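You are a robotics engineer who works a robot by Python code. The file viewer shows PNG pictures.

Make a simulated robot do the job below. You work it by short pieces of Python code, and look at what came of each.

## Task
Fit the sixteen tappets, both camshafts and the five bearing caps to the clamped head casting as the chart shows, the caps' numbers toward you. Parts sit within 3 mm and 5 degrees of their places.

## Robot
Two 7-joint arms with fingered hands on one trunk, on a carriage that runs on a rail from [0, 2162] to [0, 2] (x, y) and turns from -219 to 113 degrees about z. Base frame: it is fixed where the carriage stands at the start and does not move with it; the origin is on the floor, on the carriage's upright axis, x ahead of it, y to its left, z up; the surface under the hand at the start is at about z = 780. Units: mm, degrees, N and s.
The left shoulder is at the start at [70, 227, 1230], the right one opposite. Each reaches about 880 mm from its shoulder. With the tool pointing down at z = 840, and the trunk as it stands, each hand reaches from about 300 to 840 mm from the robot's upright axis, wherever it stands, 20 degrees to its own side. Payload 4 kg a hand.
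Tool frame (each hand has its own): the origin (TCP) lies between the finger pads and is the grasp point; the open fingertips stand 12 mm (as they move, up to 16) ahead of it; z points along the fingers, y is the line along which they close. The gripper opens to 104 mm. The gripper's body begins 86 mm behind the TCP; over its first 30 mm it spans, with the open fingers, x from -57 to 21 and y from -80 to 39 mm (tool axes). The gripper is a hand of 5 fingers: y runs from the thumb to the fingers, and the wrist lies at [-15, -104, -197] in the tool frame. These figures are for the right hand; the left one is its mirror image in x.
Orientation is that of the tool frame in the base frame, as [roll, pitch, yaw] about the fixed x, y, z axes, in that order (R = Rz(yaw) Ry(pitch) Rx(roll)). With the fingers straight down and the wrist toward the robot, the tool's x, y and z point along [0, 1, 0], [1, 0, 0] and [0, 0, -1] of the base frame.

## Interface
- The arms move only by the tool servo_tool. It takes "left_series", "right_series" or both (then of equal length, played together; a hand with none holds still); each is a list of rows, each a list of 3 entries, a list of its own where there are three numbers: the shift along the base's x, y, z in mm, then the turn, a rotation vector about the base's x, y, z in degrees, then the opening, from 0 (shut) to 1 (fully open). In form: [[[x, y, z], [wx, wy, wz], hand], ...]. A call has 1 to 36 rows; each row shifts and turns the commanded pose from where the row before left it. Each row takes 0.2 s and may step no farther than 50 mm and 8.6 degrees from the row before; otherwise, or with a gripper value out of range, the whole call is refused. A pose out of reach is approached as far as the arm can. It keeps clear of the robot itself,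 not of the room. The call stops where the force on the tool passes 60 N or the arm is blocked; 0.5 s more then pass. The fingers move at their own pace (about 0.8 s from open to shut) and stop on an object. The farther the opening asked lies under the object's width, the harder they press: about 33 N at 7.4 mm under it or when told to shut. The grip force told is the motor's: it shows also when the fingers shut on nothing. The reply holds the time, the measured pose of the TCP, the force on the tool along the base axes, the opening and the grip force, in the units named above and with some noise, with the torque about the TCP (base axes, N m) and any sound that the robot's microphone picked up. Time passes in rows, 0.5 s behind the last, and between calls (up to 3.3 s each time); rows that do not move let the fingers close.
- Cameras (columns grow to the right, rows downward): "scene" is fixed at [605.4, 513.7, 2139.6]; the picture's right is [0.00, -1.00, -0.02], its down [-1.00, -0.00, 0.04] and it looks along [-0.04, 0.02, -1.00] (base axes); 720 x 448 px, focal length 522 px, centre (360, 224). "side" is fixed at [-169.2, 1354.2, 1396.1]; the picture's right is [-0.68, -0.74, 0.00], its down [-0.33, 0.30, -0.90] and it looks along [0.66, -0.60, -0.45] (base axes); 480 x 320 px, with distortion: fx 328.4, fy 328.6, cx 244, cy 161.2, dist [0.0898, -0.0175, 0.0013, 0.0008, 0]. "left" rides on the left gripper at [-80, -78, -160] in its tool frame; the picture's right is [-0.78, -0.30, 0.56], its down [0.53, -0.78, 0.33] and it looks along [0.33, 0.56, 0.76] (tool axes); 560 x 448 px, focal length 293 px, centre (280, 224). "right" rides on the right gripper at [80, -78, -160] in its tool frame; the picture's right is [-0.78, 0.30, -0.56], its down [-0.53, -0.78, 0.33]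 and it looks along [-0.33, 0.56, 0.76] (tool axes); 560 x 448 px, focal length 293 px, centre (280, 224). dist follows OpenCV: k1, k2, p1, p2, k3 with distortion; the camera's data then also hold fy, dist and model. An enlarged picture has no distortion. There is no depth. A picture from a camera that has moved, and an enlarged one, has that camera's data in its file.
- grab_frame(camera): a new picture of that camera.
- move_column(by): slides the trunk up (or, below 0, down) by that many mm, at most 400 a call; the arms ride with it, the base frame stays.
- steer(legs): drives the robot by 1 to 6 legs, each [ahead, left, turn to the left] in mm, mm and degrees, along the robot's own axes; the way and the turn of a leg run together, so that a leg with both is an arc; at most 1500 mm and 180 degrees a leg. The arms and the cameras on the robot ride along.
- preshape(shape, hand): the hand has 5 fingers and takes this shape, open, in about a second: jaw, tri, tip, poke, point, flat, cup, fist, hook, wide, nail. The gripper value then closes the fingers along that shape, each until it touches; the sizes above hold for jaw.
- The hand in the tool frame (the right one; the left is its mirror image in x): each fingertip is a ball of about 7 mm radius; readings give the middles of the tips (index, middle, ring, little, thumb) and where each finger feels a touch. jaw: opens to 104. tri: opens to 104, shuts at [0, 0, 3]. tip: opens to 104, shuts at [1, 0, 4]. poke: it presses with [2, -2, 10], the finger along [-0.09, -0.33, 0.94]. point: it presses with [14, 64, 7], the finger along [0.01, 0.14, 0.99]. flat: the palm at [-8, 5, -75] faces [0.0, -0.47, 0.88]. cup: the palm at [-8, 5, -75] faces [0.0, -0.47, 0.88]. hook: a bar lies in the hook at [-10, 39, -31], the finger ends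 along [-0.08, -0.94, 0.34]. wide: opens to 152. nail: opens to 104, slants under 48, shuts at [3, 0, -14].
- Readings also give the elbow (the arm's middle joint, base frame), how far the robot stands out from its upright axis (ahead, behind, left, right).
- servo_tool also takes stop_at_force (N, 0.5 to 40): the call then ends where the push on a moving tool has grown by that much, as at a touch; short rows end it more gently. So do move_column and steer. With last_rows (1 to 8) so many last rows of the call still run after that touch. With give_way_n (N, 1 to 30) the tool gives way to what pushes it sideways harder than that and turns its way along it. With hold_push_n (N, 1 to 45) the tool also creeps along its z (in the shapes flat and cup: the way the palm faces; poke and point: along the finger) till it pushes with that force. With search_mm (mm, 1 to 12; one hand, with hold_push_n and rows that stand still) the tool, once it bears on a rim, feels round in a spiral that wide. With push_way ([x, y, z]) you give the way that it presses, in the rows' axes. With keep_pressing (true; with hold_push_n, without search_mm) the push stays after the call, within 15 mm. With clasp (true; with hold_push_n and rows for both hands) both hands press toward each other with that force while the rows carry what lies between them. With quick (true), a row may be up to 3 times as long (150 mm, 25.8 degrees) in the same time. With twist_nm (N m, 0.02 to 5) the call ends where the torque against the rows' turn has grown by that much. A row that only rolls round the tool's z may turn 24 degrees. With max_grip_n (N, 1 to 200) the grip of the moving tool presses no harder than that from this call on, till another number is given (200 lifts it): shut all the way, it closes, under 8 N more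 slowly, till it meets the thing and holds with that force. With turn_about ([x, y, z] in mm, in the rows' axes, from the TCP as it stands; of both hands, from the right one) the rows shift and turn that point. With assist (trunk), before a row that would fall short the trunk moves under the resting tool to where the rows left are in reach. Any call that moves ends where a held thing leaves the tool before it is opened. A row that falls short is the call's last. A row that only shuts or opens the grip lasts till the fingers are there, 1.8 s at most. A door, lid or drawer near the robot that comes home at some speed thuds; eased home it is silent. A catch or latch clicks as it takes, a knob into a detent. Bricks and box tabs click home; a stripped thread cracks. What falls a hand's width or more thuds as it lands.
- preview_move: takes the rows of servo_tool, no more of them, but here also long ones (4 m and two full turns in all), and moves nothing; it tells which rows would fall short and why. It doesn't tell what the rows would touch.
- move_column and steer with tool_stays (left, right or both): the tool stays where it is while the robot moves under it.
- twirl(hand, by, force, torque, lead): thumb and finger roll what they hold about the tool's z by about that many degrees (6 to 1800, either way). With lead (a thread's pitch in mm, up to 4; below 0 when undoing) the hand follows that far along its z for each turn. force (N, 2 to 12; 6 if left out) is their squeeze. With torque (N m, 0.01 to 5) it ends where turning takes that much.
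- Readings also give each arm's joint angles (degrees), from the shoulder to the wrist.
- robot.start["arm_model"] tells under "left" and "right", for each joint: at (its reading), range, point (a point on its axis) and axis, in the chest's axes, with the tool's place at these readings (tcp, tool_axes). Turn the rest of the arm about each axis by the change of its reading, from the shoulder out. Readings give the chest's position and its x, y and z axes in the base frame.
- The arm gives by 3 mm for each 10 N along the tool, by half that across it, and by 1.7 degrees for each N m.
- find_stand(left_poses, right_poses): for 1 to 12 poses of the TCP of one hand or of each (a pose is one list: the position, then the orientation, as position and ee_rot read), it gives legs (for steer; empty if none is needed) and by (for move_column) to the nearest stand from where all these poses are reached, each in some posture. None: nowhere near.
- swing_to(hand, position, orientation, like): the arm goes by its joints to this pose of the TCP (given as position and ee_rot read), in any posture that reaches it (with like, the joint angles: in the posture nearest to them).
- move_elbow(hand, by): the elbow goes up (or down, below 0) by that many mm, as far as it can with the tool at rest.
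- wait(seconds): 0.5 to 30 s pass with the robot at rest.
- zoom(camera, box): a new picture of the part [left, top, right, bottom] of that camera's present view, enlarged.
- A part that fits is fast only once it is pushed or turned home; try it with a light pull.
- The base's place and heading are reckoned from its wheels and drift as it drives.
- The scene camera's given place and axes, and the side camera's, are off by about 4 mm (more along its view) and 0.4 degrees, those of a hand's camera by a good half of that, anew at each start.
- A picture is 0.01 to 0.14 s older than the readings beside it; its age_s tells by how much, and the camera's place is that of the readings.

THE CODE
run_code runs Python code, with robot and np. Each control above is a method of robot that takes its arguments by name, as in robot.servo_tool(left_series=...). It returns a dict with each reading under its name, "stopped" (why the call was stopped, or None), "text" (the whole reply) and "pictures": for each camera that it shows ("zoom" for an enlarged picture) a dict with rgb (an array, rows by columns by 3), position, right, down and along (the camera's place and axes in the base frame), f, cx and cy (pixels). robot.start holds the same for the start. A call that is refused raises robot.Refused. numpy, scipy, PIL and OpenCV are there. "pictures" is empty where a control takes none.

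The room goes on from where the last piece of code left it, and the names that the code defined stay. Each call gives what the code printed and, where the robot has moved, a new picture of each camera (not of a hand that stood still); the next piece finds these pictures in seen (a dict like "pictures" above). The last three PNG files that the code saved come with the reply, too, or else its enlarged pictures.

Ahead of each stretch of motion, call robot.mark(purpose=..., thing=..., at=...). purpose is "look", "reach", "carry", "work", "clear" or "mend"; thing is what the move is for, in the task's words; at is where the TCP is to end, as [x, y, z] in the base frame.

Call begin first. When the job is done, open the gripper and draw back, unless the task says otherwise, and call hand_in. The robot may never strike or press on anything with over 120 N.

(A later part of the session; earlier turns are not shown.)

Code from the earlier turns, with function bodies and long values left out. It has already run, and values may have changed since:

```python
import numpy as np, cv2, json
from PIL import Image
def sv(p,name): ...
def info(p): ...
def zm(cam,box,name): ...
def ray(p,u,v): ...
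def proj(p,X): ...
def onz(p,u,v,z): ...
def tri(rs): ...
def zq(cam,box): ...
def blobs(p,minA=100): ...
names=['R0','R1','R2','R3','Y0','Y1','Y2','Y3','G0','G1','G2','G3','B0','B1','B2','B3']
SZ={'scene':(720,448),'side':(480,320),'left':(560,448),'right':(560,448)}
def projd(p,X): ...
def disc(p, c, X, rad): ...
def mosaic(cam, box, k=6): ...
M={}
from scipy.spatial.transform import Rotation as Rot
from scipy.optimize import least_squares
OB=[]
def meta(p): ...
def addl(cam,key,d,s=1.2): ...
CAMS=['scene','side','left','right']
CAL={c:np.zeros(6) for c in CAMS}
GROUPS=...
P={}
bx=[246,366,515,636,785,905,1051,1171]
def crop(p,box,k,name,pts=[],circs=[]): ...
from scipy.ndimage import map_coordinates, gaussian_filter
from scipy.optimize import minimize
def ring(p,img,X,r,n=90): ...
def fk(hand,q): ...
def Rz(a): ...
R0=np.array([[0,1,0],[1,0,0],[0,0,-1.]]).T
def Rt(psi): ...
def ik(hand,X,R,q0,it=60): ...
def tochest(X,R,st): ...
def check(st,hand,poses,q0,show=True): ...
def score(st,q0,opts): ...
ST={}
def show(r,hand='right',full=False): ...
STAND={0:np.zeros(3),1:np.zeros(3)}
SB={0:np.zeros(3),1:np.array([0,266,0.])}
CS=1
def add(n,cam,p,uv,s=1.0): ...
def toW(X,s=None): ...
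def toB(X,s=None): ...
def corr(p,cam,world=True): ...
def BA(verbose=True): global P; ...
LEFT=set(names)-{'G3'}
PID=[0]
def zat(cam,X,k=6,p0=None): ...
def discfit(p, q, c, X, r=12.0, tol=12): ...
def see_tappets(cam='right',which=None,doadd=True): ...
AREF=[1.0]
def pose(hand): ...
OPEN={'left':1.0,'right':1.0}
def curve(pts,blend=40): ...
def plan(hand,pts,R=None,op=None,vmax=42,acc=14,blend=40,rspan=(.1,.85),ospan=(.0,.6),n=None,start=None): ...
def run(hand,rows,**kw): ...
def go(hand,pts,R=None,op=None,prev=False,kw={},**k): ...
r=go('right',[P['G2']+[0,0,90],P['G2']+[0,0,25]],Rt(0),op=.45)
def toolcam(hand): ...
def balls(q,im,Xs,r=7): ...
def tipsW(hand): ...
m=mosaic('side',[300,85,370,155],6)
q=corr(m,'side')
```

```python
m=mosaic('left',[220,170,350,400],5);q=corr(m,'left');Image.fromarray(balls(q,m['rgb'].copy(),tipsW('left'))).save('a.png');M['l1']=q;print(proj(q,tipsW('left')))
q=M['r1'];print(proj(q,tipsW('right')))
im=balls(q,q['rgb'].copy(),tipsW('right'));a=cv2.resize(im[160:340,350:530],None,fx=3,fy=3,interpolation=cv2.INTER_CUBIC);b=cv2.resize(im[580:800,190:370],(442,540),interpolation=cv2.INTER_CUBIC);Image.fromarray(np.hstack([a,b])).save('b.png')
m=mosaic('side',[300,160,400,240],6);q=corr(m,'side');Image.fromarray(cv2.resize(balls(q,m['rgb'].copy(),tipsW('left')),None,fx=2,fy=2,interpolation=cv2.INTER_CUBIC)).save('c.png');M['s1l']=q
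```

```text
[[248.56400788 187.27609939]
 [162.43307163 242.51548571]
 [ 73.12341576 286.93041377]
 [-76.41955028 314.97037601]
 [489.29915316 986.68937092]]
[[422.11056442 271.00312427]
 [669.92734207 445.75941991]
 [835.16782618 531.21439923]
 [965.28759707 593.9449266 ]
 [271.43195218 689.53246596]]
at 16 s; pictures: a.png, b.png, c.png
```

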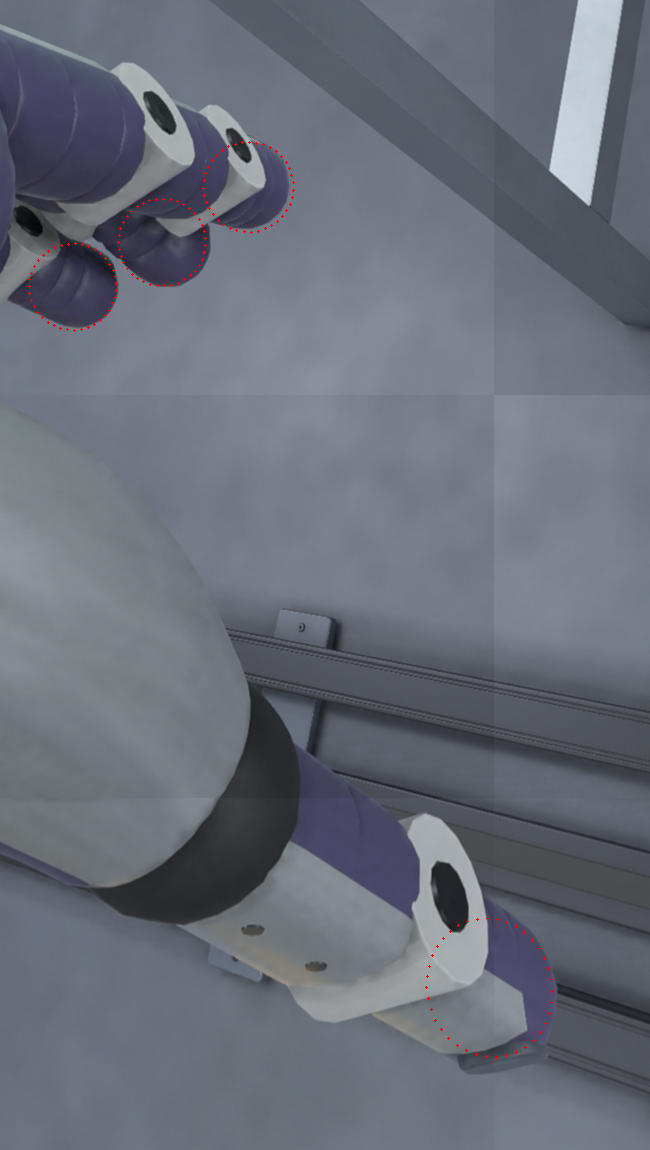

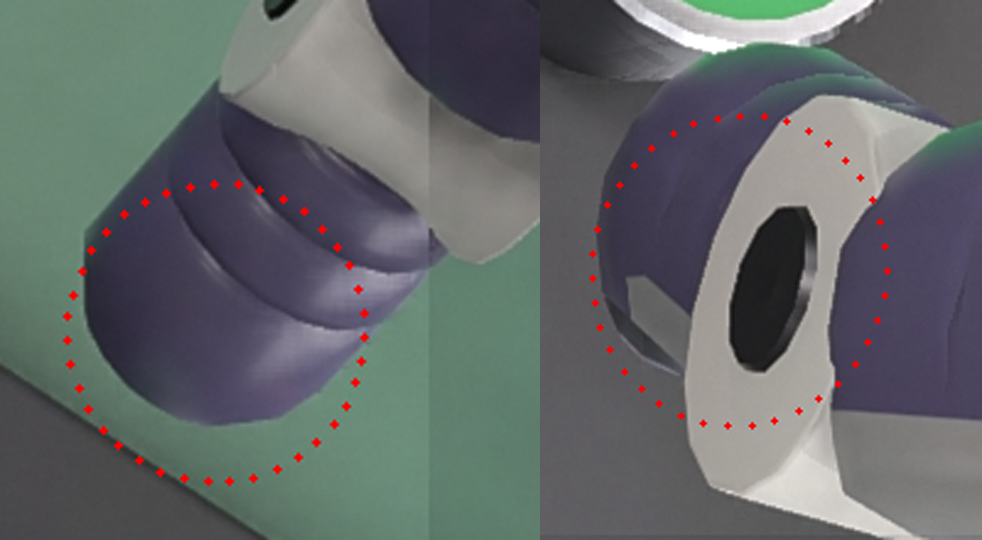

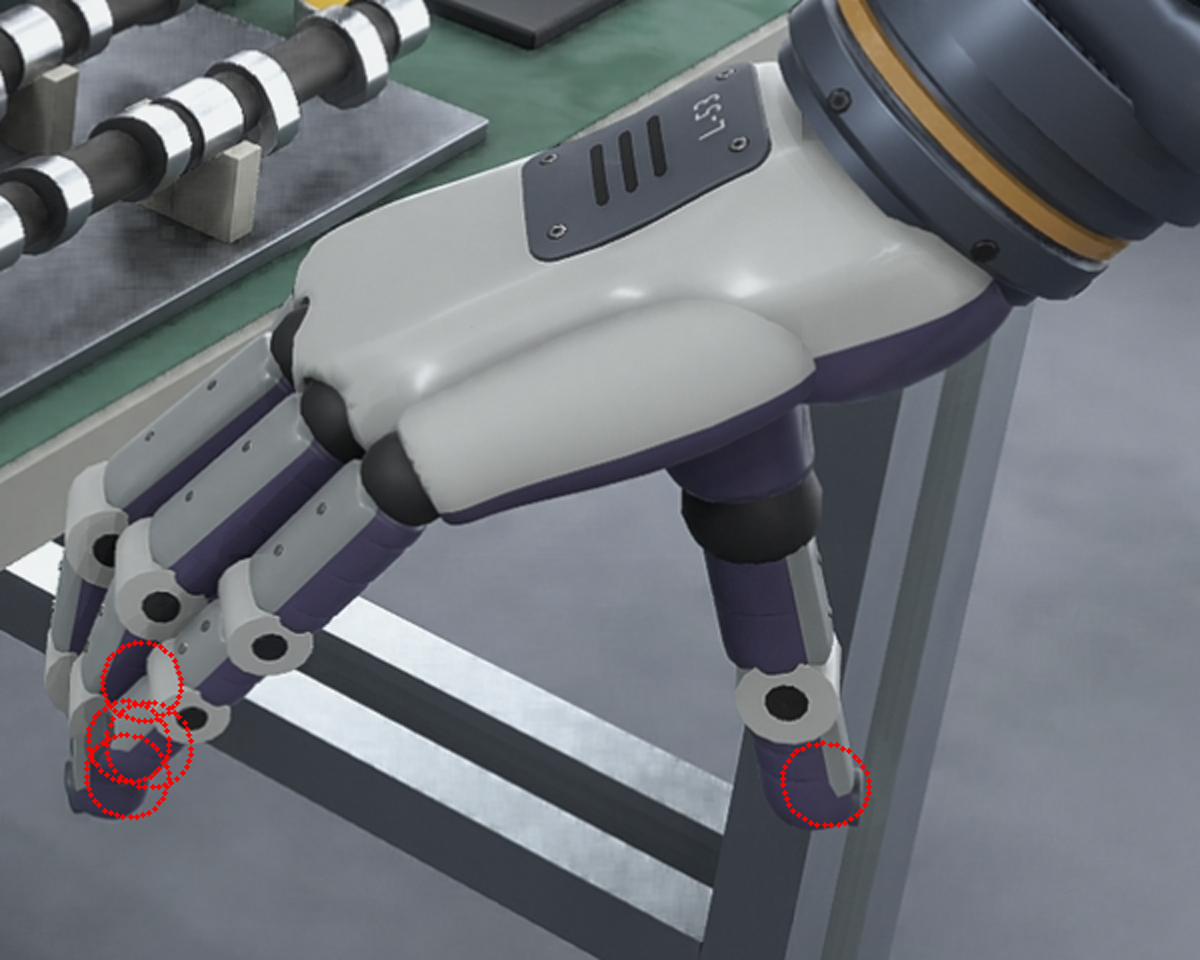

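```python
import inspect
FT=[]
def tipsB(hand):
    X=np.array(ST[hand+'_position']);R=Rot.from_euler('xyz',ST[hand+'_ee_rot'],degrees=True).as_matrix();return [X+R@np.array(t) for t in ST[hand+'_fingertips']]
def rawmeta(cam,q):
    p=meta(robot.grab_frame(camera=cam)['pictures'][cam]);p.pop('dist',None);p.pop('fy',None);p.update(f=q['f'],cx=q['cx'],cy=q['cy'],stand=CS);return p
def addft(cam,q,X,uv,s): FT.append((cam,rawmeta(cam,q),np.array(X),CS,np.array(uv,float),s))
tl,tr=tipsB('left'),tipsB('right')
addft('left',M['l1'],tl[0],(246,186),3.5);addft('left',M['l1'],tl[1],(165,242),3.5);addft('left',M['l1'],tl[2],(74,285),3.5);addft('left',M['l1'],tl[4],(487,985),6)
addft('right',M['r1'],tr[0],(427,253),2.5);addft('right',M['r1'],tr[4],(275,665),7)
addft('side',M['s1'],tr[0],(193/2,587/2),1.2);addft('side',M['s1'],tr[4],(328/2,633/2),1.2)
addft('side',M['s1l'],tl[4],(812/2,786/2),2.5);addft('side',M['s1l'],tl[1],(113/2,775/2),2.5)
def ftres(c,st):
    out=[]
    for cam,p,X,s,uv,sg in FT:
        if 'R0' not in p:
            U,_,Vt=np.linalg.svd(np.array([p['right'],p['down'],p['along']],float).T);p['R0']=U@Vt
        if cam in('side','scene'):
            th=np.radians(st[s][2]);Y=X-SB[s];X=np.array([Y[0]*np.cos(th)-Y[1]*np.sin(th)+st[s][0],Y[0]*np.sin(th)+Y[1]*np.cos(th)+st[s][1],Y[2]])+SB[s]
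        cc=c[CAMS.index(cam)];d=p['R0'].T@(X-p['position'])-cc[:3];d=d-np.cross(np.radians(cc[3:]),d)
        out.append((np.array([p['cx'],p['cy']])+p['f']*d[:2]/d[2]-uv)/sg)
    return np.ravel(out)
ZPRI={}
def BA(verbose=True):
    global P
    ns=sorted({o[0] for o in OB}); ix={n:i for i,n in enumerate(ns)}
    X0=[]
    for n in ns:
        if n in P: X0.append(P[n]);continue
        rs=[ray(corr(o[2],o[1]),*o[3]) for o in OB if o[0]==n]
        X0.append(tri(rs)[0] if len(rs)>1 else rs[0][0]+rs[0][1]*1250)
    pk={}
    key=lambda o:(o[1],o[2].get('pid',tuple(o[2]['position'])))
    for o in OB:
        if o[1] in('left','right') and key(o) not in pk: pk[key(o)]=len(pk)
    I=np.array([ix[o[0]] for o in OB]);C=np.array([CAMS.index(o[1]) for o in OB]);K=np.array([pk.get(key(o),-1) for o in OB])
    SI=np.array([o[2]['stand'] if o[1] in('left','right') else 0 for o in OB]);nS=len(STAND);SBa=np.array([SB[s] for s in range(nS)])[SI]
    R0=[]
    for o in OB:
        U,_,Vt=np.linalg.svd(np.array([o[2]['right'],o[2]['down'],o[2]['along']],float).T);R0.append(U@Vt)
    R0=np.array(R0);O=np.array([o[2]['position'] for o in OB],float);F=np.array([o[2]['f'] for o in OB]);CC=np.array([[o[2]['cx'],o[2]['cy']] for o in OB]);UV=np.array([o[3] for o in OB]);S=np.array([o[4] for o in OB])
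    sg=np.array([[3,3,6,.3,.3,.3]]*2+[[1.8,1.8,3,.2,.2,.2]]*2); sk=np.array([.35,.35,.35,.04,.04,.04])
    a=24+3*(nS-1);b=a+6*len(pk)
    gi=[[ix[n] for n in l if n in ix] for l in GROUPS.values()];gi=[g for g in gi if g]
    cache={}
    def f(x,raw=False):
        c=x[:24].reshape(4,6);st=np.vstack([np.zeros(3),x[24:a].reshape(-1,3)]);e=np.vstack([x[a:b].reshape(-1,6),np.zeros(6)]);X=x[b:].reshape(-1,3)
        cc=c[C]+e[K]; s=st[SI]
        Y=X[I]-SBa; Y[:,:2]-=s[:,:2]; th=-np.radians(s[:,2]); Y=np.stack([Y[:,0]*np.cos(th)-Y[:,1]*np.sin(th),Y[:,0]*np.sin(th)+Y[:,1]*np.cos(th),Y[:,2]],1)+SBa
        d=np.einsum('nji,nj->ni',R0,Y-O)-cc[:,:3]
        w=np.radians(cc[:,3:]);wd=np.cross(w,d);d=d-wd+.5*np.cross(w,wd)
        r=CC+F[:,None]*d[:,:2]/d[:,2:]-UV
        k=x[:a].tobytes()
        if k not in cache: cache[k]=ftres(c,st)
        if raw: return r,cache[k]
        g=[(X[l,2]-X[l,2].mean())/.2 for l in gi]+[np.array([(X[ix[n],2]-z)/s_]) for n,(z,s_) in ZPRI.items()]
        return np.concatenate([(r/S[:,None]).ravel(),(c/sg).ravel(),(st[1:]/[8,8,1]).ravel(),(e[:-1]/sk).ravel(),cache[k]]+g)
    x0=np.concatenate([np.concatenate([CAL[c] for c in CAMS])]+[STAND[s] for s in range(1,nS)]+[np.zeros(6*len(pk)),np.ravel(X0)])
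    s=least_squares(f,x0,loss='soft_l1',f_scale=2.5,x_scale='jac',max_nfev=25)
    for i,c in enumerate(CAMS): CAL[c]=s.x[6*i:6*i+6]
    for i in range(1,nS): STAND[i]=s.x[24+3*(i-1):24+3*i]
    X=s.x[b:].reshape(-1,3);P.update({n:X[ix[n]] for n in ns})
    r,ft=f(s.x,True)
    if verbose:
        for c in CAMS: print(c,CAL[c].round(2),'rms',np.sqrt((r[C==CAMS.index(c)]**2).mean()).round(2))
        print('stands',{k:v.round(2).tolist() for k,v in STAND.items()}, 'last pic err',s.x[b-6:b].round(2),'ft',ft.round(1))
        for o,rr in zip(OB,r):
            if np.linalg.norm(rr)>4*o[4]: print('out',o[0],o[1],rr.round(1))
BA()
for n in('G2','B0','t3','rb5','c3m'):print(n,P[n].round(1))
print(pose('right')[0].round(1))
```

```text
scene [-1.57  2.72 -3.01 -0.35  0.07  0.12] rms 0.36
side [ 0.04 -1.24  3.91 -0.03 -0.19 -0.05] rms 0.91
left [ 1.11  1.08 -4.69  0.03  0.01  0.14] rms 0.56
right [ 0.15  1.16  1.7  -0.04 -0.01 -0.09] rms 0.21
stands {0: [0.0, 0.0, 0.0], 1: [-1.28, 1.42, -0.05]} last pic err [ 0.59 -0.06 -0.07  0.01  0.02 -0.02] ft [ 0.5  0.1 -0.8 -0.1 -0.2  0.2  0.1 -1.1 -0.8  0.5  0.3 -0.1  1.   0.7
 -0.3 -1.1  0.3  1.9  0.3 -4.5]
out t5 side [-5.5 -0.6]
G2 [627.2 140.3 803.4]
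B0 [845.5 242.2 795.7]
t3 [679.6 533.9 929.8]
rb5 [788.  315.2 941.5]
c3m [ 567.2 1150.9  801.4]
[630.8 142.6 829.4]
at 16 s; pictures: none, as the robot has not moved
```

```python
def refresh(cam='right'):
    r=robot.grab_frame(camera=cam); ST.update({k:v for k,v in r.items() if k not in('pictures','text')}); return r
r=refresh();print([k for k in r if k!='pictures'],r.get('right_position'),r['pictures']['right']['position'])
def campose(hand,p):
    s=1 if hand=='right' else -1
    return None
o=see_tappets(which=['G2'],doadd=False);print(o,pose('right')[0])
for i in range(3):
    r=refresh();print(r.get('right_position'),r['pictures']['right']['position'])
```

```text
['stopped', 'text', 'taken'] None [554.3 222.1 988.2]
G2 area 0.991 d [-0.5  0.8] ; 
{'G2': array([626.71195482, 141.06283733, 803.4086464 ])} [630.79868857 142.61559502 829.4       ]
None [554.3 222.1 988.2]
None [554.3 222.1 988.2]
None [554.3 222.1 988.2]
at 16 s; pictures: 237_zoom.png
```

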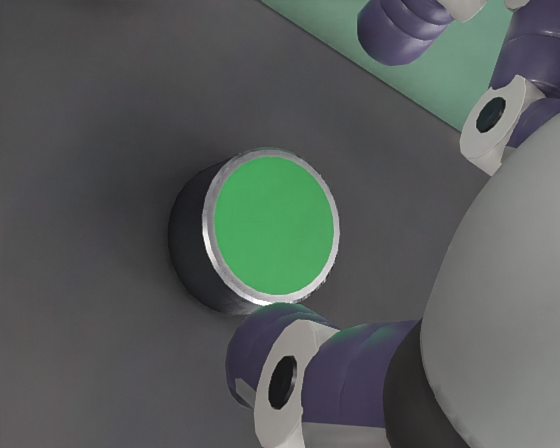

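```python
def camR(p):
    U,_,Vt=np.linalg.svd(np.array([p['right'],p['down'],p['along']],float).T);return U@Vt
TC={}
for h in('left','right'):
    p=robot.start['pictures'][h];R=Rot.from_euler('xyz',robot.start[h+'_ee_rot'],degrees=True).as_matrix()
    TC[h]=(R.T@(np.array(p['position'])-robot.start[h+'_position']),R.T@camR(p));print(h,TC[h][0].round(2),TC[h][1].round(4))
def poseB(hand,p=None):
    p=p or robot.grab_frame(camera=hand)['pictures'][hand];R=camR(p)@TC[hand][1].T
    return np.array(p['position'])-R@TC[hand][0],R
def pose(hand,p=None):
    X,R=poseB(hand,p);return toW(X),Rz(STAND[CS][2])@R
def tipsB(hand):
    X,R=poseB(hand);return [X+R@np.array(t) for t in ST[hand+'_fingertips']]
print(poseB('left')[0],ST['left_position'],poseB('right')[0],ST['right_position'])
FT.clear();tl,tr=tipsB('left'),tipsB('right')
addft('left',M['l1'],tl[0],(246,186),3.5);addft('left',M['l1'],tl[1],(165,242),3.5);addft('left',M['l1'],tl[2],(74,285),3.5);addft('left',M['l1'],tl[4],(487,985),6)
addft('right',M['r1'],tr[0],(427,253),2.5);addft('right',M['r1'],tr[4],(275,665),7)
addft('side',M['s1'],tr[0],(193/2,587/2),1.2);addft('side',M['s1'],tr[4],(328/2,633/2),1.2)
addft('side',M['s1l'],tl[4],(812/2,786/2),2.5)
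BA()
for n in('G2','B0','t3','rb5','c3m'):print(n,P[n].round(1))
o=see_tappets(which=['G2'],doadd=False);print(o,pose('right')[0].round(1))
m=mosaic('right',[200,190,380,380],5);q=corr(m,'right');Image.fromarray(balls(q,m['rgb'].copy(),tipsW('right'))).save('a.png')
```

```text
left [ -80.1  -77.7 -160.5] [[-0.7761  0.5344  0.3347]
 [-0.2956 -0.7772  0.5555]
 [ 0.5571  0.3322  0.7611]]
right [  80.26  -77.94 -160.7 ] [[-0.7757 -0.536  -0.333 ]
 [ 0.2987 -0.7767  0.5545]
 [-0.5559  0.3307  0.7626]]
[115.66236755 822.73816301 971.45676007] [116.0, 823.6, 971.7] [632.59178071 141.88088684 827.64850995] [632.2, 141.8, 829.4]
scene [-1.7   2.41 -3.12 -0.36  0.06  0.09] rms 0.37
side [ 0.3   0.26  2.36 -0.04 -0.22 -0.07] rms 0.91
left [ 1.86  1.42 -4.11  0.   -0.01  0.13] rms 0.56
right [-0.66  1.38  2.7  -0.03 -0.01 -0.12] rms 0.2
stands {0: [0.0, 0.0, 0.0], 1: [-1.28, 1.31, -0.06]} last pic err [ 0.45 -0.04 -0.04  0.01  0.01 -0.02] ft [ 0.7 -0.2 -0.8 -0.4 -0.3  0.   0.3 -0.4 -1.   0.5  0.1 -0.2  1.   0.6
 -0.5 -1.   0.6 -0.2]
out t5 side [-5.5 -0.6]
G2 [627.4 140.3 801.8]
B0 [845.9 242.4 794. ]
t3 [679.7 534.4 928.3]
rb5 [788.3 315.5 940. ]
c3m [ 566.8 1152.2  799.7]
G2 area 0.992 d [-0.4  0.6] ; 
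{'G2': array([627.01088545, 140.92061693, 801.8051801 ])} [631.2 142.5 827.6]
at 16 s; pictures: a.png
```

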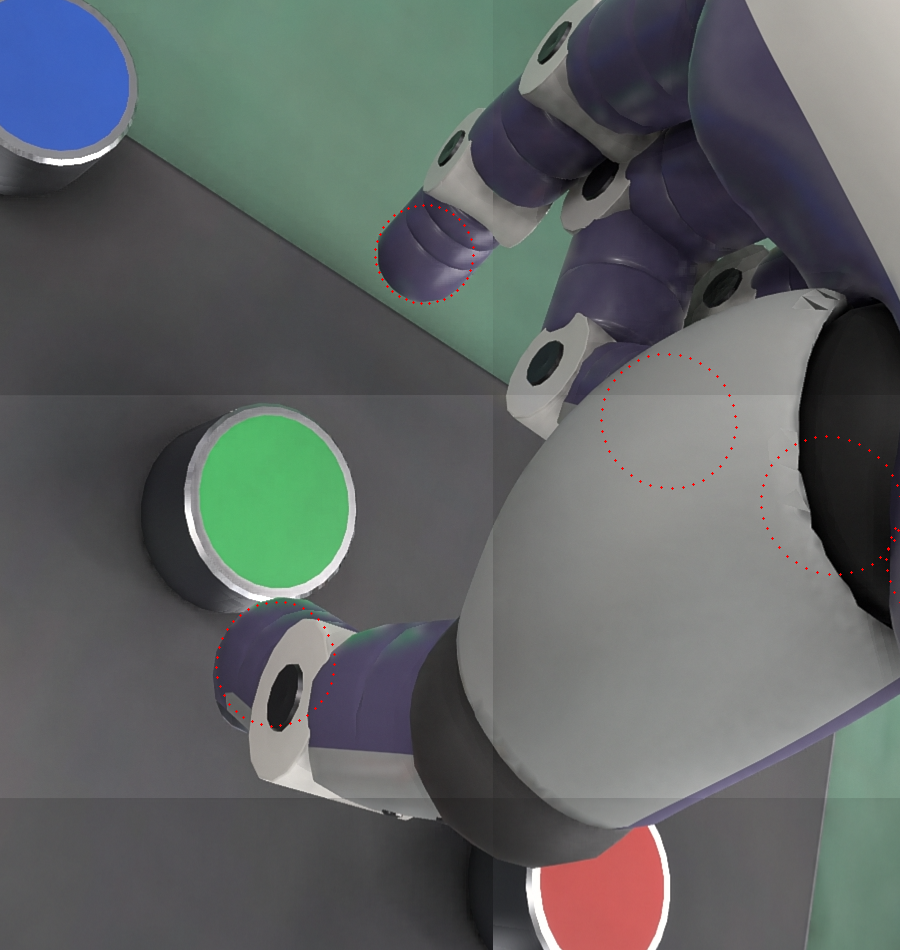

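```python
X=o['G2']+[0,-.5,-1.0]
r=go('right',[X+[0,0,12],X],Rt(0),blend=6,acc=7,vmax=12)
print(poseB('right',r['pictures']['right'])[0].round(1),poseB('right')[0].round(1),toB(X).round(1))
r=run('right',[[[0,0,0],[0,0,0],0.1]],max_grip_n=10)
print(poseB('right',r['pictures']['right'])[0].round(1),poseB('right')[0].round(1))
print('\n'.join(l for l in r['text'].split('\n') if not l.startswith('left')))
m=mosaic('right',[200,190,380,380],5);q=corr(m,'right');sv(m,'a.png')
m=mosaic('side',[300,95,360,155],6);Image.fromarray(cv2.resize(m['rgb'],None,fx=2.5,fy=2.5,interpolation=cv2.INTER_CUBIC)).save('b.png')
```

```text
right t 17.0 stop None pos [627.8, 137.6, 801.3] rot [180.0, 0.0, 90.1] F [1.1, 0.1, 0.3] w 46.8 g 0.1 q [79.7, 89.4, -105.4, 120.5, -144.3, 59.9, -93.0] elb [397.6, -146.4, 1119.3]
Traceback (most recent call last):
  File "code27", line 4, in <module>
    print(poseB('right',r['pictures']['right'])[0].round(1),poseB('right')[0].round(1),toB(X).round(1))
                        ~~~~~~~~~~~~~^^^^^^^^^
KeyError: 'right'
at 17 s; pictures: scene, right, side
```

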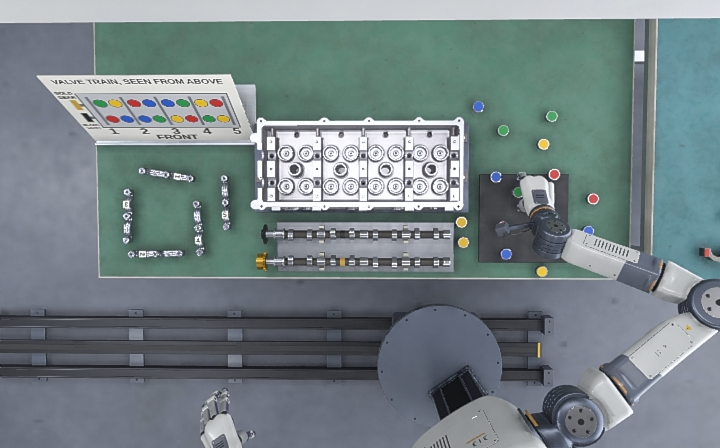

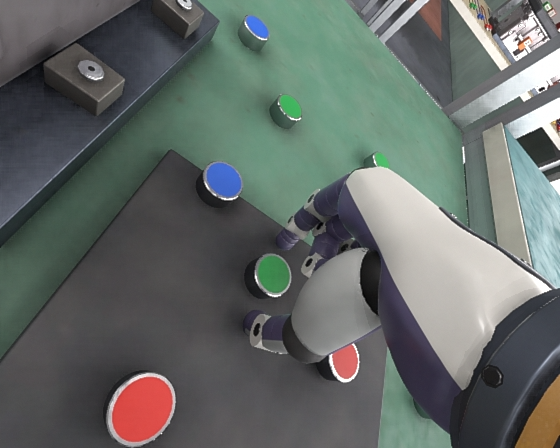

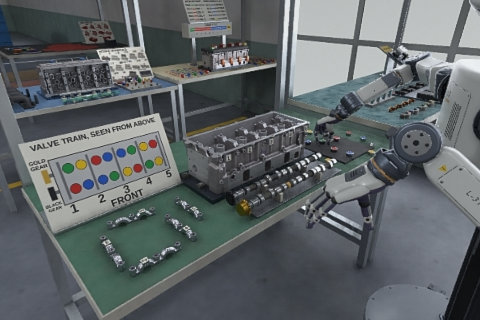

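```python
print(poseB('right',seen['right'])[0].round(1),poseB('right')[0].round(1),toB(X).round(1))
o=see_tappets(doadd=True)
Xt,R=pose('right');print('tappet in tool',R.T@(o['G2']-Xt))
m=mosaic('right',[200,190,380,380],5);q=corr(m,'right');Image.fromarray(balls(q,m['rgb'].copy(),tipsW('right'))).save('a.png')
```

```text
[627.6 138.2 799.8] [627.6 138.2 799.8] [628.4 139.8 800.8]
B0 area 1.029 d [-1.3  0.2] ; B1 area 1.022 d [-0.9  0.4] ; G0 area 0.819 d [-0.2  2.1] skip; G1 area 1.005 d [-1.3  0.4] ; G2 area 0.991 d [-0.8  0.7] ; R2 area 0.828 d [-2.1  0. ] skip; R3 area 1.026 d [-0.5  0.5] ; 
tappet in tool [ 2.18173076  0.36298935 -1.97803401]
at 17 s; pictures: a.png
```

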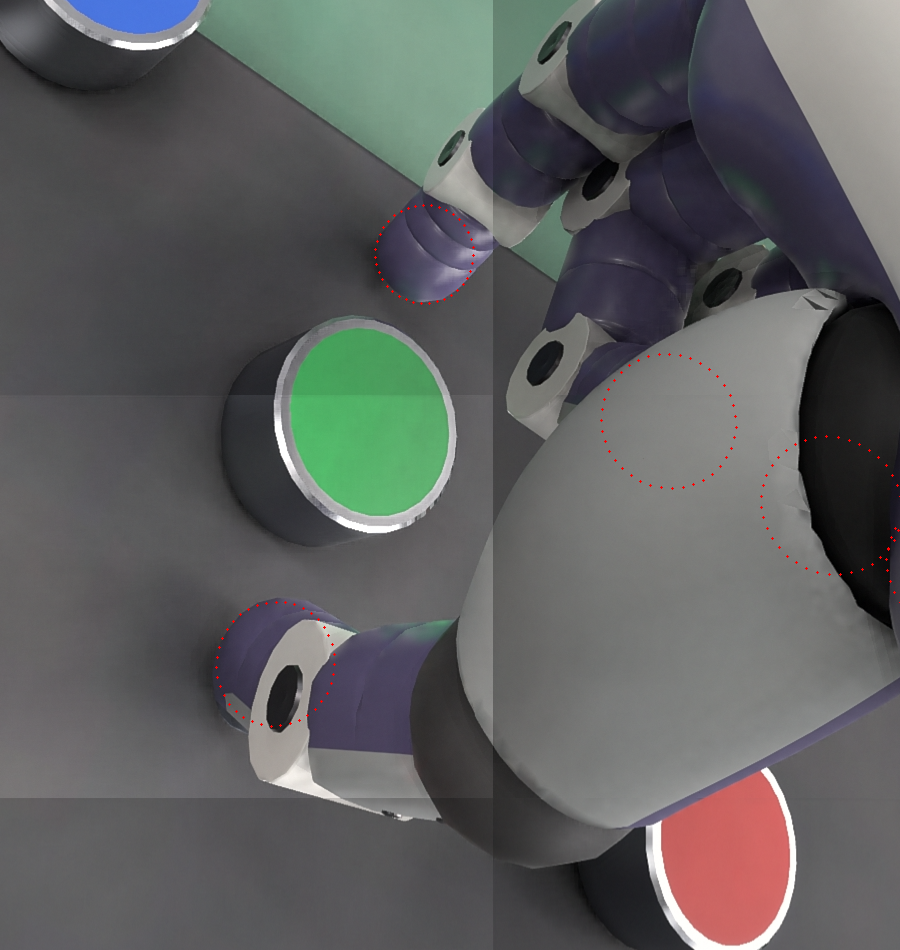

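```python
r=run('right',[[[0.3,1.5,0.7],[0,0,0],0.38],[[0,0,0],[0,0,0],0.1]],max_grip_n=10)
print(poseB('right')[0].round(1))
print('\n'.join(l for l in r['text'].split('\n') if not l.startswith('left')))
m=mosaic('right',[200,190,380,380],5);q=corr(m,'right');Image.fromarray(balls(q,m['rgb'].copy(),tipsW('right'))).save('a.png');M['r2']=q
m=mosaic('side',[300,95,360,155],6);M['s2']=corr(m,'side');Image.fromarray(cv2.resize(m['rgb'],None,fx=2.5,fy=2.5,interpolation=cv2.INTER_CUBIC)).save('b.png')
```

```text
right t 18.5 stop None pos [626.8, 139.6, 800.4] rot [180.0, 0.0, 90.1] F [0.1, -0.3, -0.4] w 24.4 g 10.3 q [79.7, 89.3, -105.3, 120.6, -144.1, 60.1, -93.0] elb [397.6, -146.4, 1119.3]
  ! right_touch: [[-0.2, 13.0, 4.1], -, -, -, [0.4, -14.6, 2.8]]
[628.4 138.7 801.6]
time: 18.5
right_position: [626.8, 139.6, 800.4]
right_ee_rot: [180.0, 0.0, 90.1]
right_contact_force: [0.1, -0.3, -0.4]
right_ft_torque: [-0.03, 0.01, 0.0]
right_grip_width: 24.4
right_grasp_force: 10.3
right_shape: tip
right_fingertips: [[0.2, 17.9, 3.7], [-8.9, -3.0, -53.2], [-24.6, -6.8, -60.8], [-35.5, -6.3, -66.5], [0.2, -19.7, 3.7]]
right_touch: [[-0.2, 13.0, 4.1], -, -, -, [0.4, -14.6, 2.8]]
right_joint angles: [79.7, 89.3, -105.3, 120.6, -144.1, 60.1, -93.0]
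right_elbow: [397.6, -146.4, 1119.3]
right joints allow a turn about the tool's z of: [300.0, -40.0]
trunk travel left (down, up): [-626.0, 314.0]
robot x, y, heading: [0.9, 266.1, 34.7]
stands out: [1316.0, 380.0, 1807.0, 631.0]
chest position: [-0.3, 266.0, 1130.8]
chest axes: [[0.8194, 0.5732, -0.0001], [-0.5732, 0.8194, 0.0], [0.0001, 0.0, 1.0]]
at 19 s; pictures: scene, right, side, a.png, b.png
```

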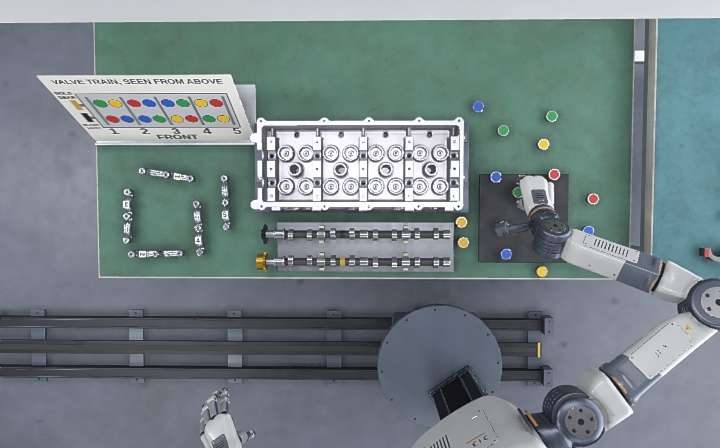

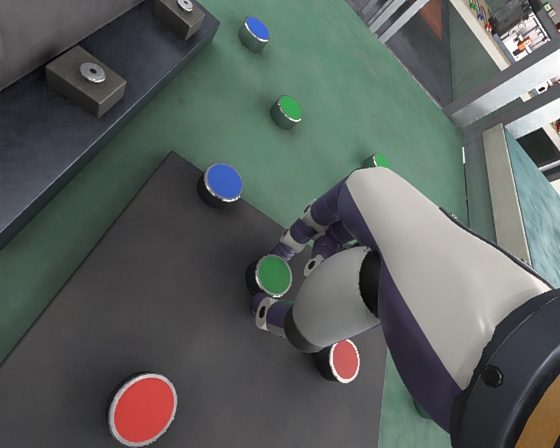

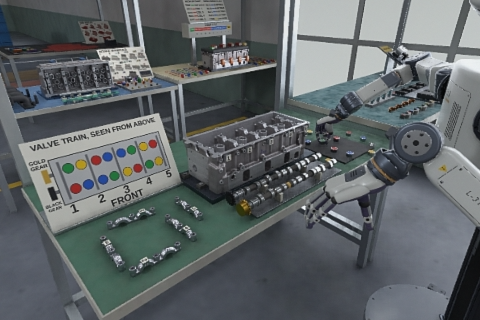

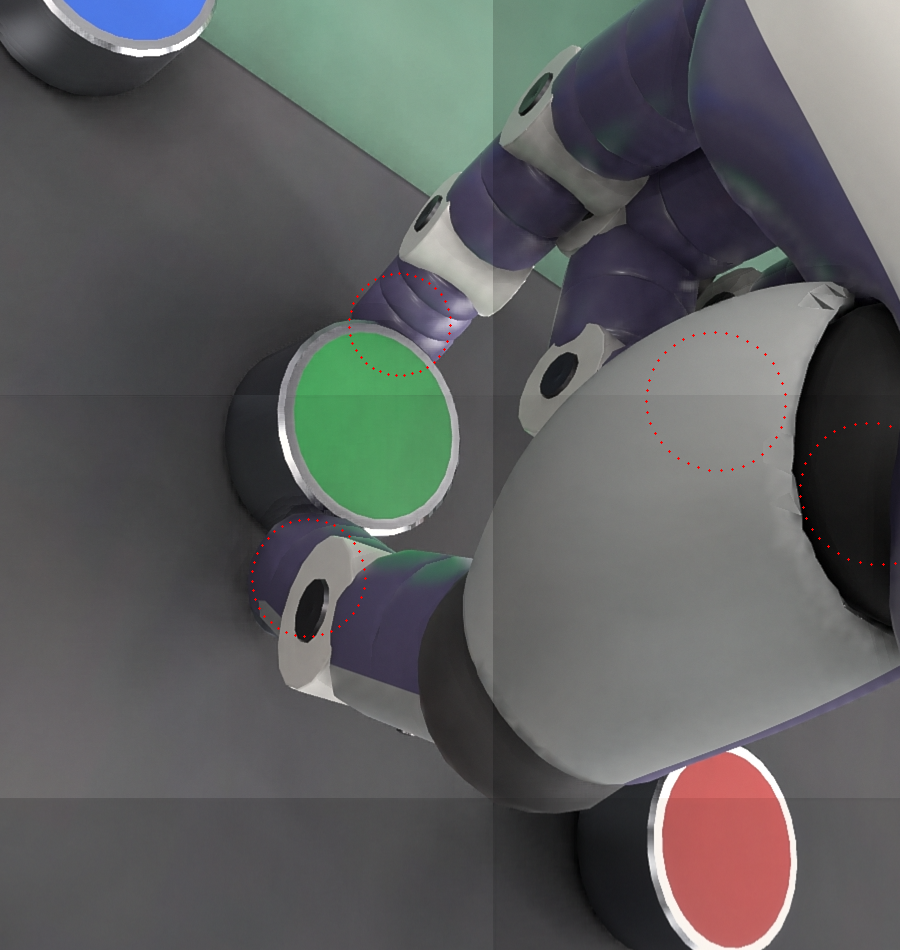

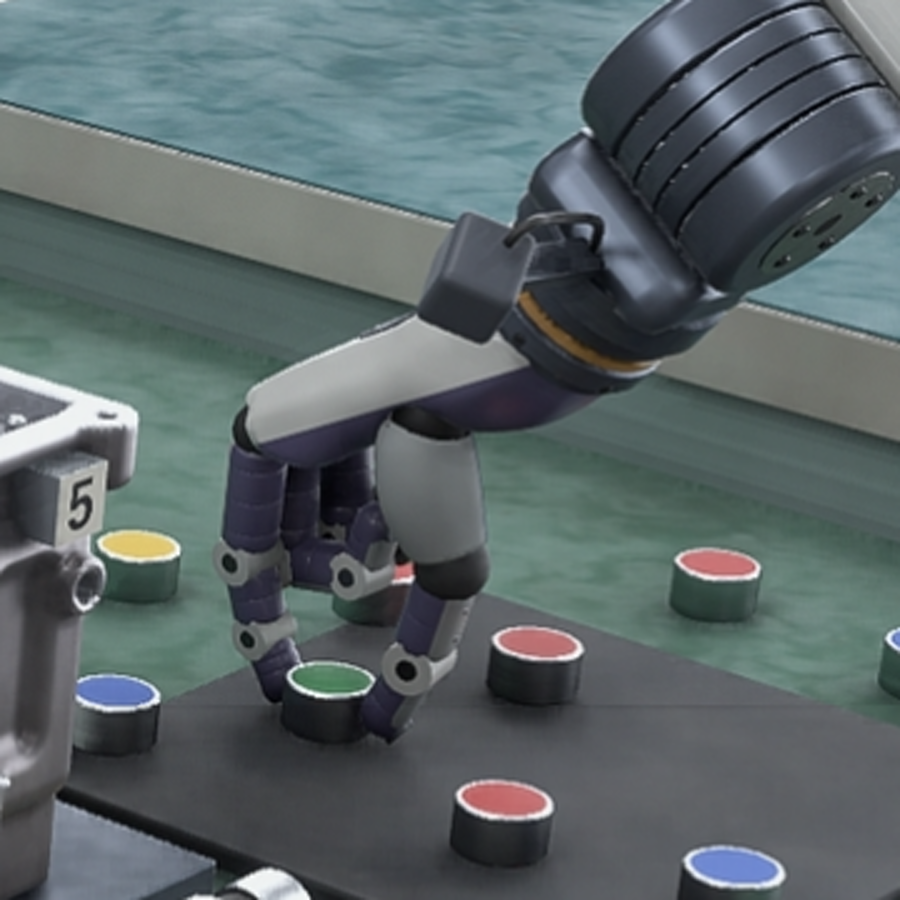

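```python
Xt,R=pose('right')
for n,a,b in [('thIP',(312,611),(407,670)),('iDIP',(428,213),(247,638)),('iPIP',(535,93),(231,565)),('mDIP',(560,375),(346,578)),('thMP',(545,690),(450,570)),('tap',(371,426),(331,679))]:
    X,e=tri([ray(M['r2'],*a),ray(M['s2'],b[0]/2.5,b[1]/2.5)]);print(n,(R.T@(X-Xt)).round(1),np.round(e,1))
# outer profile of thumb in the plane x=0
def onplane(q,u,v,X0,n):
    o,d=ray(q,u,v);return o+d*((X0-o)@n)/(d@n)
sc=corr(M['sc_head'],'scene')
for nm,uv,z in [('front wall',(700,553),940),('front out',(620,582),940),('back wall',(700,90),940),('right wall',(1284,400),940),('left wall',(100,400),940),('tower5 L',(1234,340),928.3),('tower4 R',(1008,340),928.3),('tower4 L',(963,340),928.3)]:
    print(nm,onz(sc,*uv,z).round(1))
```

```text
thIP [  7.4 -29.6 -14.8] [0.2 0.2]
iDIP [ 7.3 28.5 -7.3] [0.1 0.1]
iPIP [ 10.2  35.7 -30.7] [0.5 0.5]
mDIP [ -3.7   2.7 -32.1] [0. 0.]
thMP [ -1.3 -35.6 -46.7] [0.8 0.8]
tap [ 1.3  0.4 -0.6] [0.1 0.1]
front wall [602.9 537.8 940. ]
front out [591.8 568.5 940. ]
back wall [779.4 537.6 940. ]
right wall [660.9 314.8 940. ]
left wall [662.  768.6 940. ]
tower5 L [684.6 332.2 928.3]
tower4 R [684.8 419.1 928.3]
tower4 L [684.8 436.4 928.3]
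at 19 s; pictures: none, as the robot has not moved
```

```python
# bores into the joint fit (scene rings were fitted with the first calibration; reuse their pixels)
sc_old=None
gs=gaussian_filter(cv2.cvtColor(M['sc_head']['rgb'],cv2.COLOR_RGB2GRAY).astype(np.float32),.8)
sc=corr(M['sc_head'],'scene');lh=corr(M['l_head'],'left')
zb=tri([ray(lh,711.3,330.8),ray(sc,1176.7,256.7)])[0][2];print(zb)
BN=[]
for row,v in (('b',258.4),('f',458.4)):
    for i,u in enumerate(bx):
        X0=onz(sc,u+(u-710)*.009,v,zb)
        f_=lambda d:-(ring(sc,gs,X0+[d[0],d[1],0],16.5).mean()-.5*ring(sc,gs,X0+[d[0],d[1],0],14.7).mean()-.5*ring(sc,gs,X0+[d[0],d[1],0],18.3).mean())
        d=minimize(f_,[0,0],method='Nelder-Mead',options=dict(initial_simplex=[[0,0],[.5,0],[0,.5]])).x
        n='o'+row+str(i+1);BN.append(n);P[n]=X0+[d[0],d[1],0];add(n,'scene',M['sc_head'],proj(sc,P[n]),.8)
add('ob8','left',M['l_head'],(711.3,330.8),1.5);GROUPS['bore']=BN
import types
src_BA=None
BA.__code__=BA.__code__.replace(co_consts=tuple((0.7,0.7,0.7,0.04,0.04,0.04) if c==(0.35,0.35,0.35,0.04,0.04,0.04) else c for c in BA.__code__.co_consts));print([c for c in BA.__code__.co_consts if isinstance(c,tuple) and len(c)==6])
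BA()
for n in BN+['t3','rb5','s3','G2']:print(n,P[n].round(1),end='; ')
def sdbox(X,lo,hi):
    d=np.maximum(np.array(lo)-X,X-np.array(hi));return np.linalg.norm(np.maximum(d,0),axis=-1)+np.minimum(d.max(-1),0)
def sdcyl(X,c,r,top):
    a=np.hypot(X[:,0]-c[0],X[:,1]-c[1])-r;b=X[:,2]-top;return np.hypot(np.maximum(a,0),np.maximum(b,0))+np.minimum(np.maximum(a,b),0)
def headsd(X,bores=False):
    xc=P['t3'][0];zt=P['t3'][2];zr=P['rb5'][2];y5=P['t5'][1];y1=P['t1'][1];D={}
    D['front']=sdbox(X,[xc-88,y5-19,780],[xc-76.7,y1+30,zr]);D['back']=sdbox(X,[xc+99.6,y5-19,780],[xc+111,y1+30,zr])
    D['right']=sdbox(X,[xc-94,y5-19.5,780],[xc+117,y5-9,zr]);D['left']=sdbox(X,[xc-94,y1+19,780],[xc+117,y1+31,zr])
    for i in range(1,6):
        y=P['t%d'%i][1];D['t%d'%i]=np.minimum(sdbox(X,[xc-75,y-8.7,780],[xc+75,y+8.7,zt]),np.minimum(sdcyl(X,[xc-63,y],3,zt+6),sdcyl(X,[xc+63,y],3,zt+6)))
    for i in range(1,5): D['s%d'%i]=sdcyl(X,P['s%d'%i],15,P['s1'][2])
    return D
def handpts(extra=0,hand='right'):
    S=[]
    def cap(a,b,ra,rb,n=6):
        for t in np.linspace(0,1,n): S.append(np.r_[np.array(a)*(1-t)+np.array(b)*t,ra*(1-t)+rb*t])
    e=extra
    cap((0,-19.7-e,3.7),(0,-29.6-e*.8,-14.8),8,10);cap((0,-29.6-e*.8,-14.8),(-1,-35.6-e*.5,-46.7),9.5,9.5);cap((-1,-35.6-e*.5,-46.7),(-1,-28,-84),12,16)
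    cap((0,17.9+e,3.7),(0,28.5+e*.8,-8.5),7.5,9);cap((0,28.5+e*.8,-8.5),(2,35.7+e*.6,-31),9,9.5);cap((2,35.7+e*.6,-31),(8,30,-76),9.5,10)
    for d in((0,0,0),(-16,-3,-6),(-29,-3,-12)):
        d=np.array(d);cap(d+(-9,-3,-53),d+(-11,2.7,-31),7.5,9);cap(d+(-11,2.7,-31),d+(-12,27,-34),9,9.5);cap(d+(-12,27,-34),d+(-14,30,-78),9.5,10)
    cap((-45,15,-85),(-45,-55,-120),14,16);cap((83,-82,-168),(83,-82,-168),21,21,1)
    S=np.array(S)
    if hand=='left':S[:,0]*=-1
    return S
def Rr(psi,roll=0,pitch=0):
    # roll>0: the hand leans toward its +x (to the left at psi 0); pitch>0: leans ahead
    return Rz(psi)@Rot.from_euler('y',pitch,degrees=True).as_matrix()@Rot.from_euler('x',-roll,degrees=True).as_matrix()@R0
PIN=np.array([.2,-.9,3.7])
def clear(C,R,extra):
    S=handpts(extra);X=C+(S[:,:3]-PIN)@R.T;D=headsd(X);k=min(D,key=lambda k:(D[k]-S[:,3]).min());return round(float((D[k]-S[:,3]).min()),1),k
print()
for n in BN:
    C=P[n]+[0,0,6.5];o=[]
    for psi in range(-40,41,5):
        for roll in range(-35,36,5):
            R=Rr(psi,roll);a=clear(C,R,3);o.append((min(a[0],clear(C,R,0)[0]),psi,roll,a[1]))
    best=max(o);sm=min([t for t in o if t[0]>=min(3,best[0])],key=lambda t:t[1]**2+t[2]**2)
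    print(n,'plain',clear(C,Rr(0),3),'best',best,'least',sm)
```

```text
904.2050463357962
[(3, 3, 6, 0.3, 0.3, 0.3), (1.8, 1.8, 3, 0.2, 0.2, 0.2), (0.7, 0.7, 0.7, 0.04, 0.04, 0.04)]
scene [-1.92  2.49 -2.76 -0.36  0.07  0.07] rms 0.32
side [ 0.5   0.27  3.   -0.03 -0.22 -0.08] rms 0.9
left [ 1.86  1.4  -3.98  0.02 -0.02  0.1 ] rms 0.54
right [-0.77  1.3   2.23 -0.04 -0.01 -0.13] rms 0.15
stands {0: [0.0, 0.0, 0.0], 1: [-0.86, 0.99, -0.05]} last pic err [ 0.61 -0.24 -0.08  0.    0.   -0.01] ft [ 0.7 -0.  -0.7 -0.3 -0.2  0.1  0.3 -0.1 -0.7  0.6  0.3 -0.4  0.8  0.7
 -0.7 -1.   0.5 -0.2]
out t5 side [-5.4 -0.6]
ob1 [719.1 719.4 904.1]; ob2 [719.  671.4 904.1]; ob3 [718.9 612.  904.1]; ob4 [718.8 564.1 904.1]; ob5 [718.7 504.8 904.1]; ob6 [718.6 456.9 904.1]; ob7 [718.5 399.5 904.1]; ob8 [718.4 351.6 904.1]; of1 [640.4 719.5 904.1]; of2 [640.3 671.5 904.1]; of3 [640.3 612.1 904.1]; of4 [640.1 564.2 904.1]; of5 [640.  504.9 904.1]; of6 [640.  456.9 904.1]; of7 [639.9 399.6 904.1]; of8 [639.8 351.7 904.1]; t3 [679.5 534.4 928.5]; rb5 [788.2 315.6 940.1]; s3 [679.5 481.  922.1]; G2 [627.3 140.5 802.1]; 
ob1 plain (1.4, 's1') best (6.1, -15, -10, 's1') least (3.7, -5, 0, 's1')
ob2 plain (2.1, 's1') best (5.7, 10, 5, 's1') least (3.3, 0, -5, 's1')
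ob3 plain (1.4, 's2') best (6.1, -10, 0, 't2') least (3.7, -5, 0, 's2')
ob4 plain (2.2, 's2') best (5.9, 15, 10, 't3') least (3.3, 0, -5, 's2')
ob5 plain (1.5, 's3') best (6.1, -15, -10, 't3') least (3.8, -5, 0, 's3')
ob6 plain (2.1, 's3') best (5.6, 10, 5, 's3') least (3.2, 0, -5, 's3')
ob7 plain (2.0, 's4') best (5.4, -10, -5, 's4') least (4.3, -5, 0, 's4')
ob8 plain (1.6, 's4') best (5.1, 10, 5, 's4') least (3.9, 5, 0, 's4')
of1 plain (-4.8, 'front') best (2.8, 25, -25, 'front') least (2.8, 25, -25, 'front')
of2 plain (-4.8, 'front') best (3.7, -25, 35, 'front') least (3.1, -25, 30, 'front')
of3 plain (-4.9, 'front') best (2.6, 25, -25, 'front') least (2.6, 25, -25, 'front')
of4 plain (-5.0, 'front') best (3.6, -25, 35, 'front') least (3.0, -25, 30, 'front')
of5 plain (-5.1, 'front') best (2.4, 25, -25, 'front') least (2.4, 25, -25, 'front')
of6 plain (-5.1, 'front') best (3.4, -25, 35, 'front') least (3.4, -25, 35, 'front')
of7 plain (-5.2, 'front') best (1.9, 25, -30, 's4') least (1.9, 25, -30, 's4')
of8 plain (-5.3, 'front') best (2.4, -25, 35, 't5') least (2.4, -25, 35, 't5')
at 19 s; pictures: none, as the robot has not moved
```

```python
X0,R=pose('right');B=P['ob6']
robot.mark(purpose='carry',thing='green tappet',at=(B+[0,0,10]).round().tolist())
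LEFT.discard('G2')
r=go('right',[[X0[0],X0[1],990],[B[0],B[1],985],B+[0,0,30]],Rr(10),blend=[(120,70),(45,35)])
m=mosaic('right',[130,120,400,400],4);q=corr(m,'right');M['r3']=q
crop(q,[0,0,1080,1120],1,'a.png',circs=[(P[n],15.5) for n in BN]+[(P['s%d'%i],14.8) for i in range(1,5)],pts=[P['t%d'%i] for i in range(1,6)])
print(pose('right')[0])
```

```text
right t 22.3 stop None pos [718.3, 454.3, 933.9] rot [-179.7, 0.3, 100.1] F [0.2, 0.3, -0.2] w 24.1 g 9.9 q [91.7, 39.0, -92.8, 80.9, -123.1, 75.2, -108.2] elb [527.1, 118.2, 1141.2]
  ! right_touch: [[-0.4, 13.9, 4.2], -, -, -, [0.2, -14.7, 3.2]]
[718.2009644  456.92603913 933.30268063]
at 22 s; pictures: scene, right, side, a.png
```

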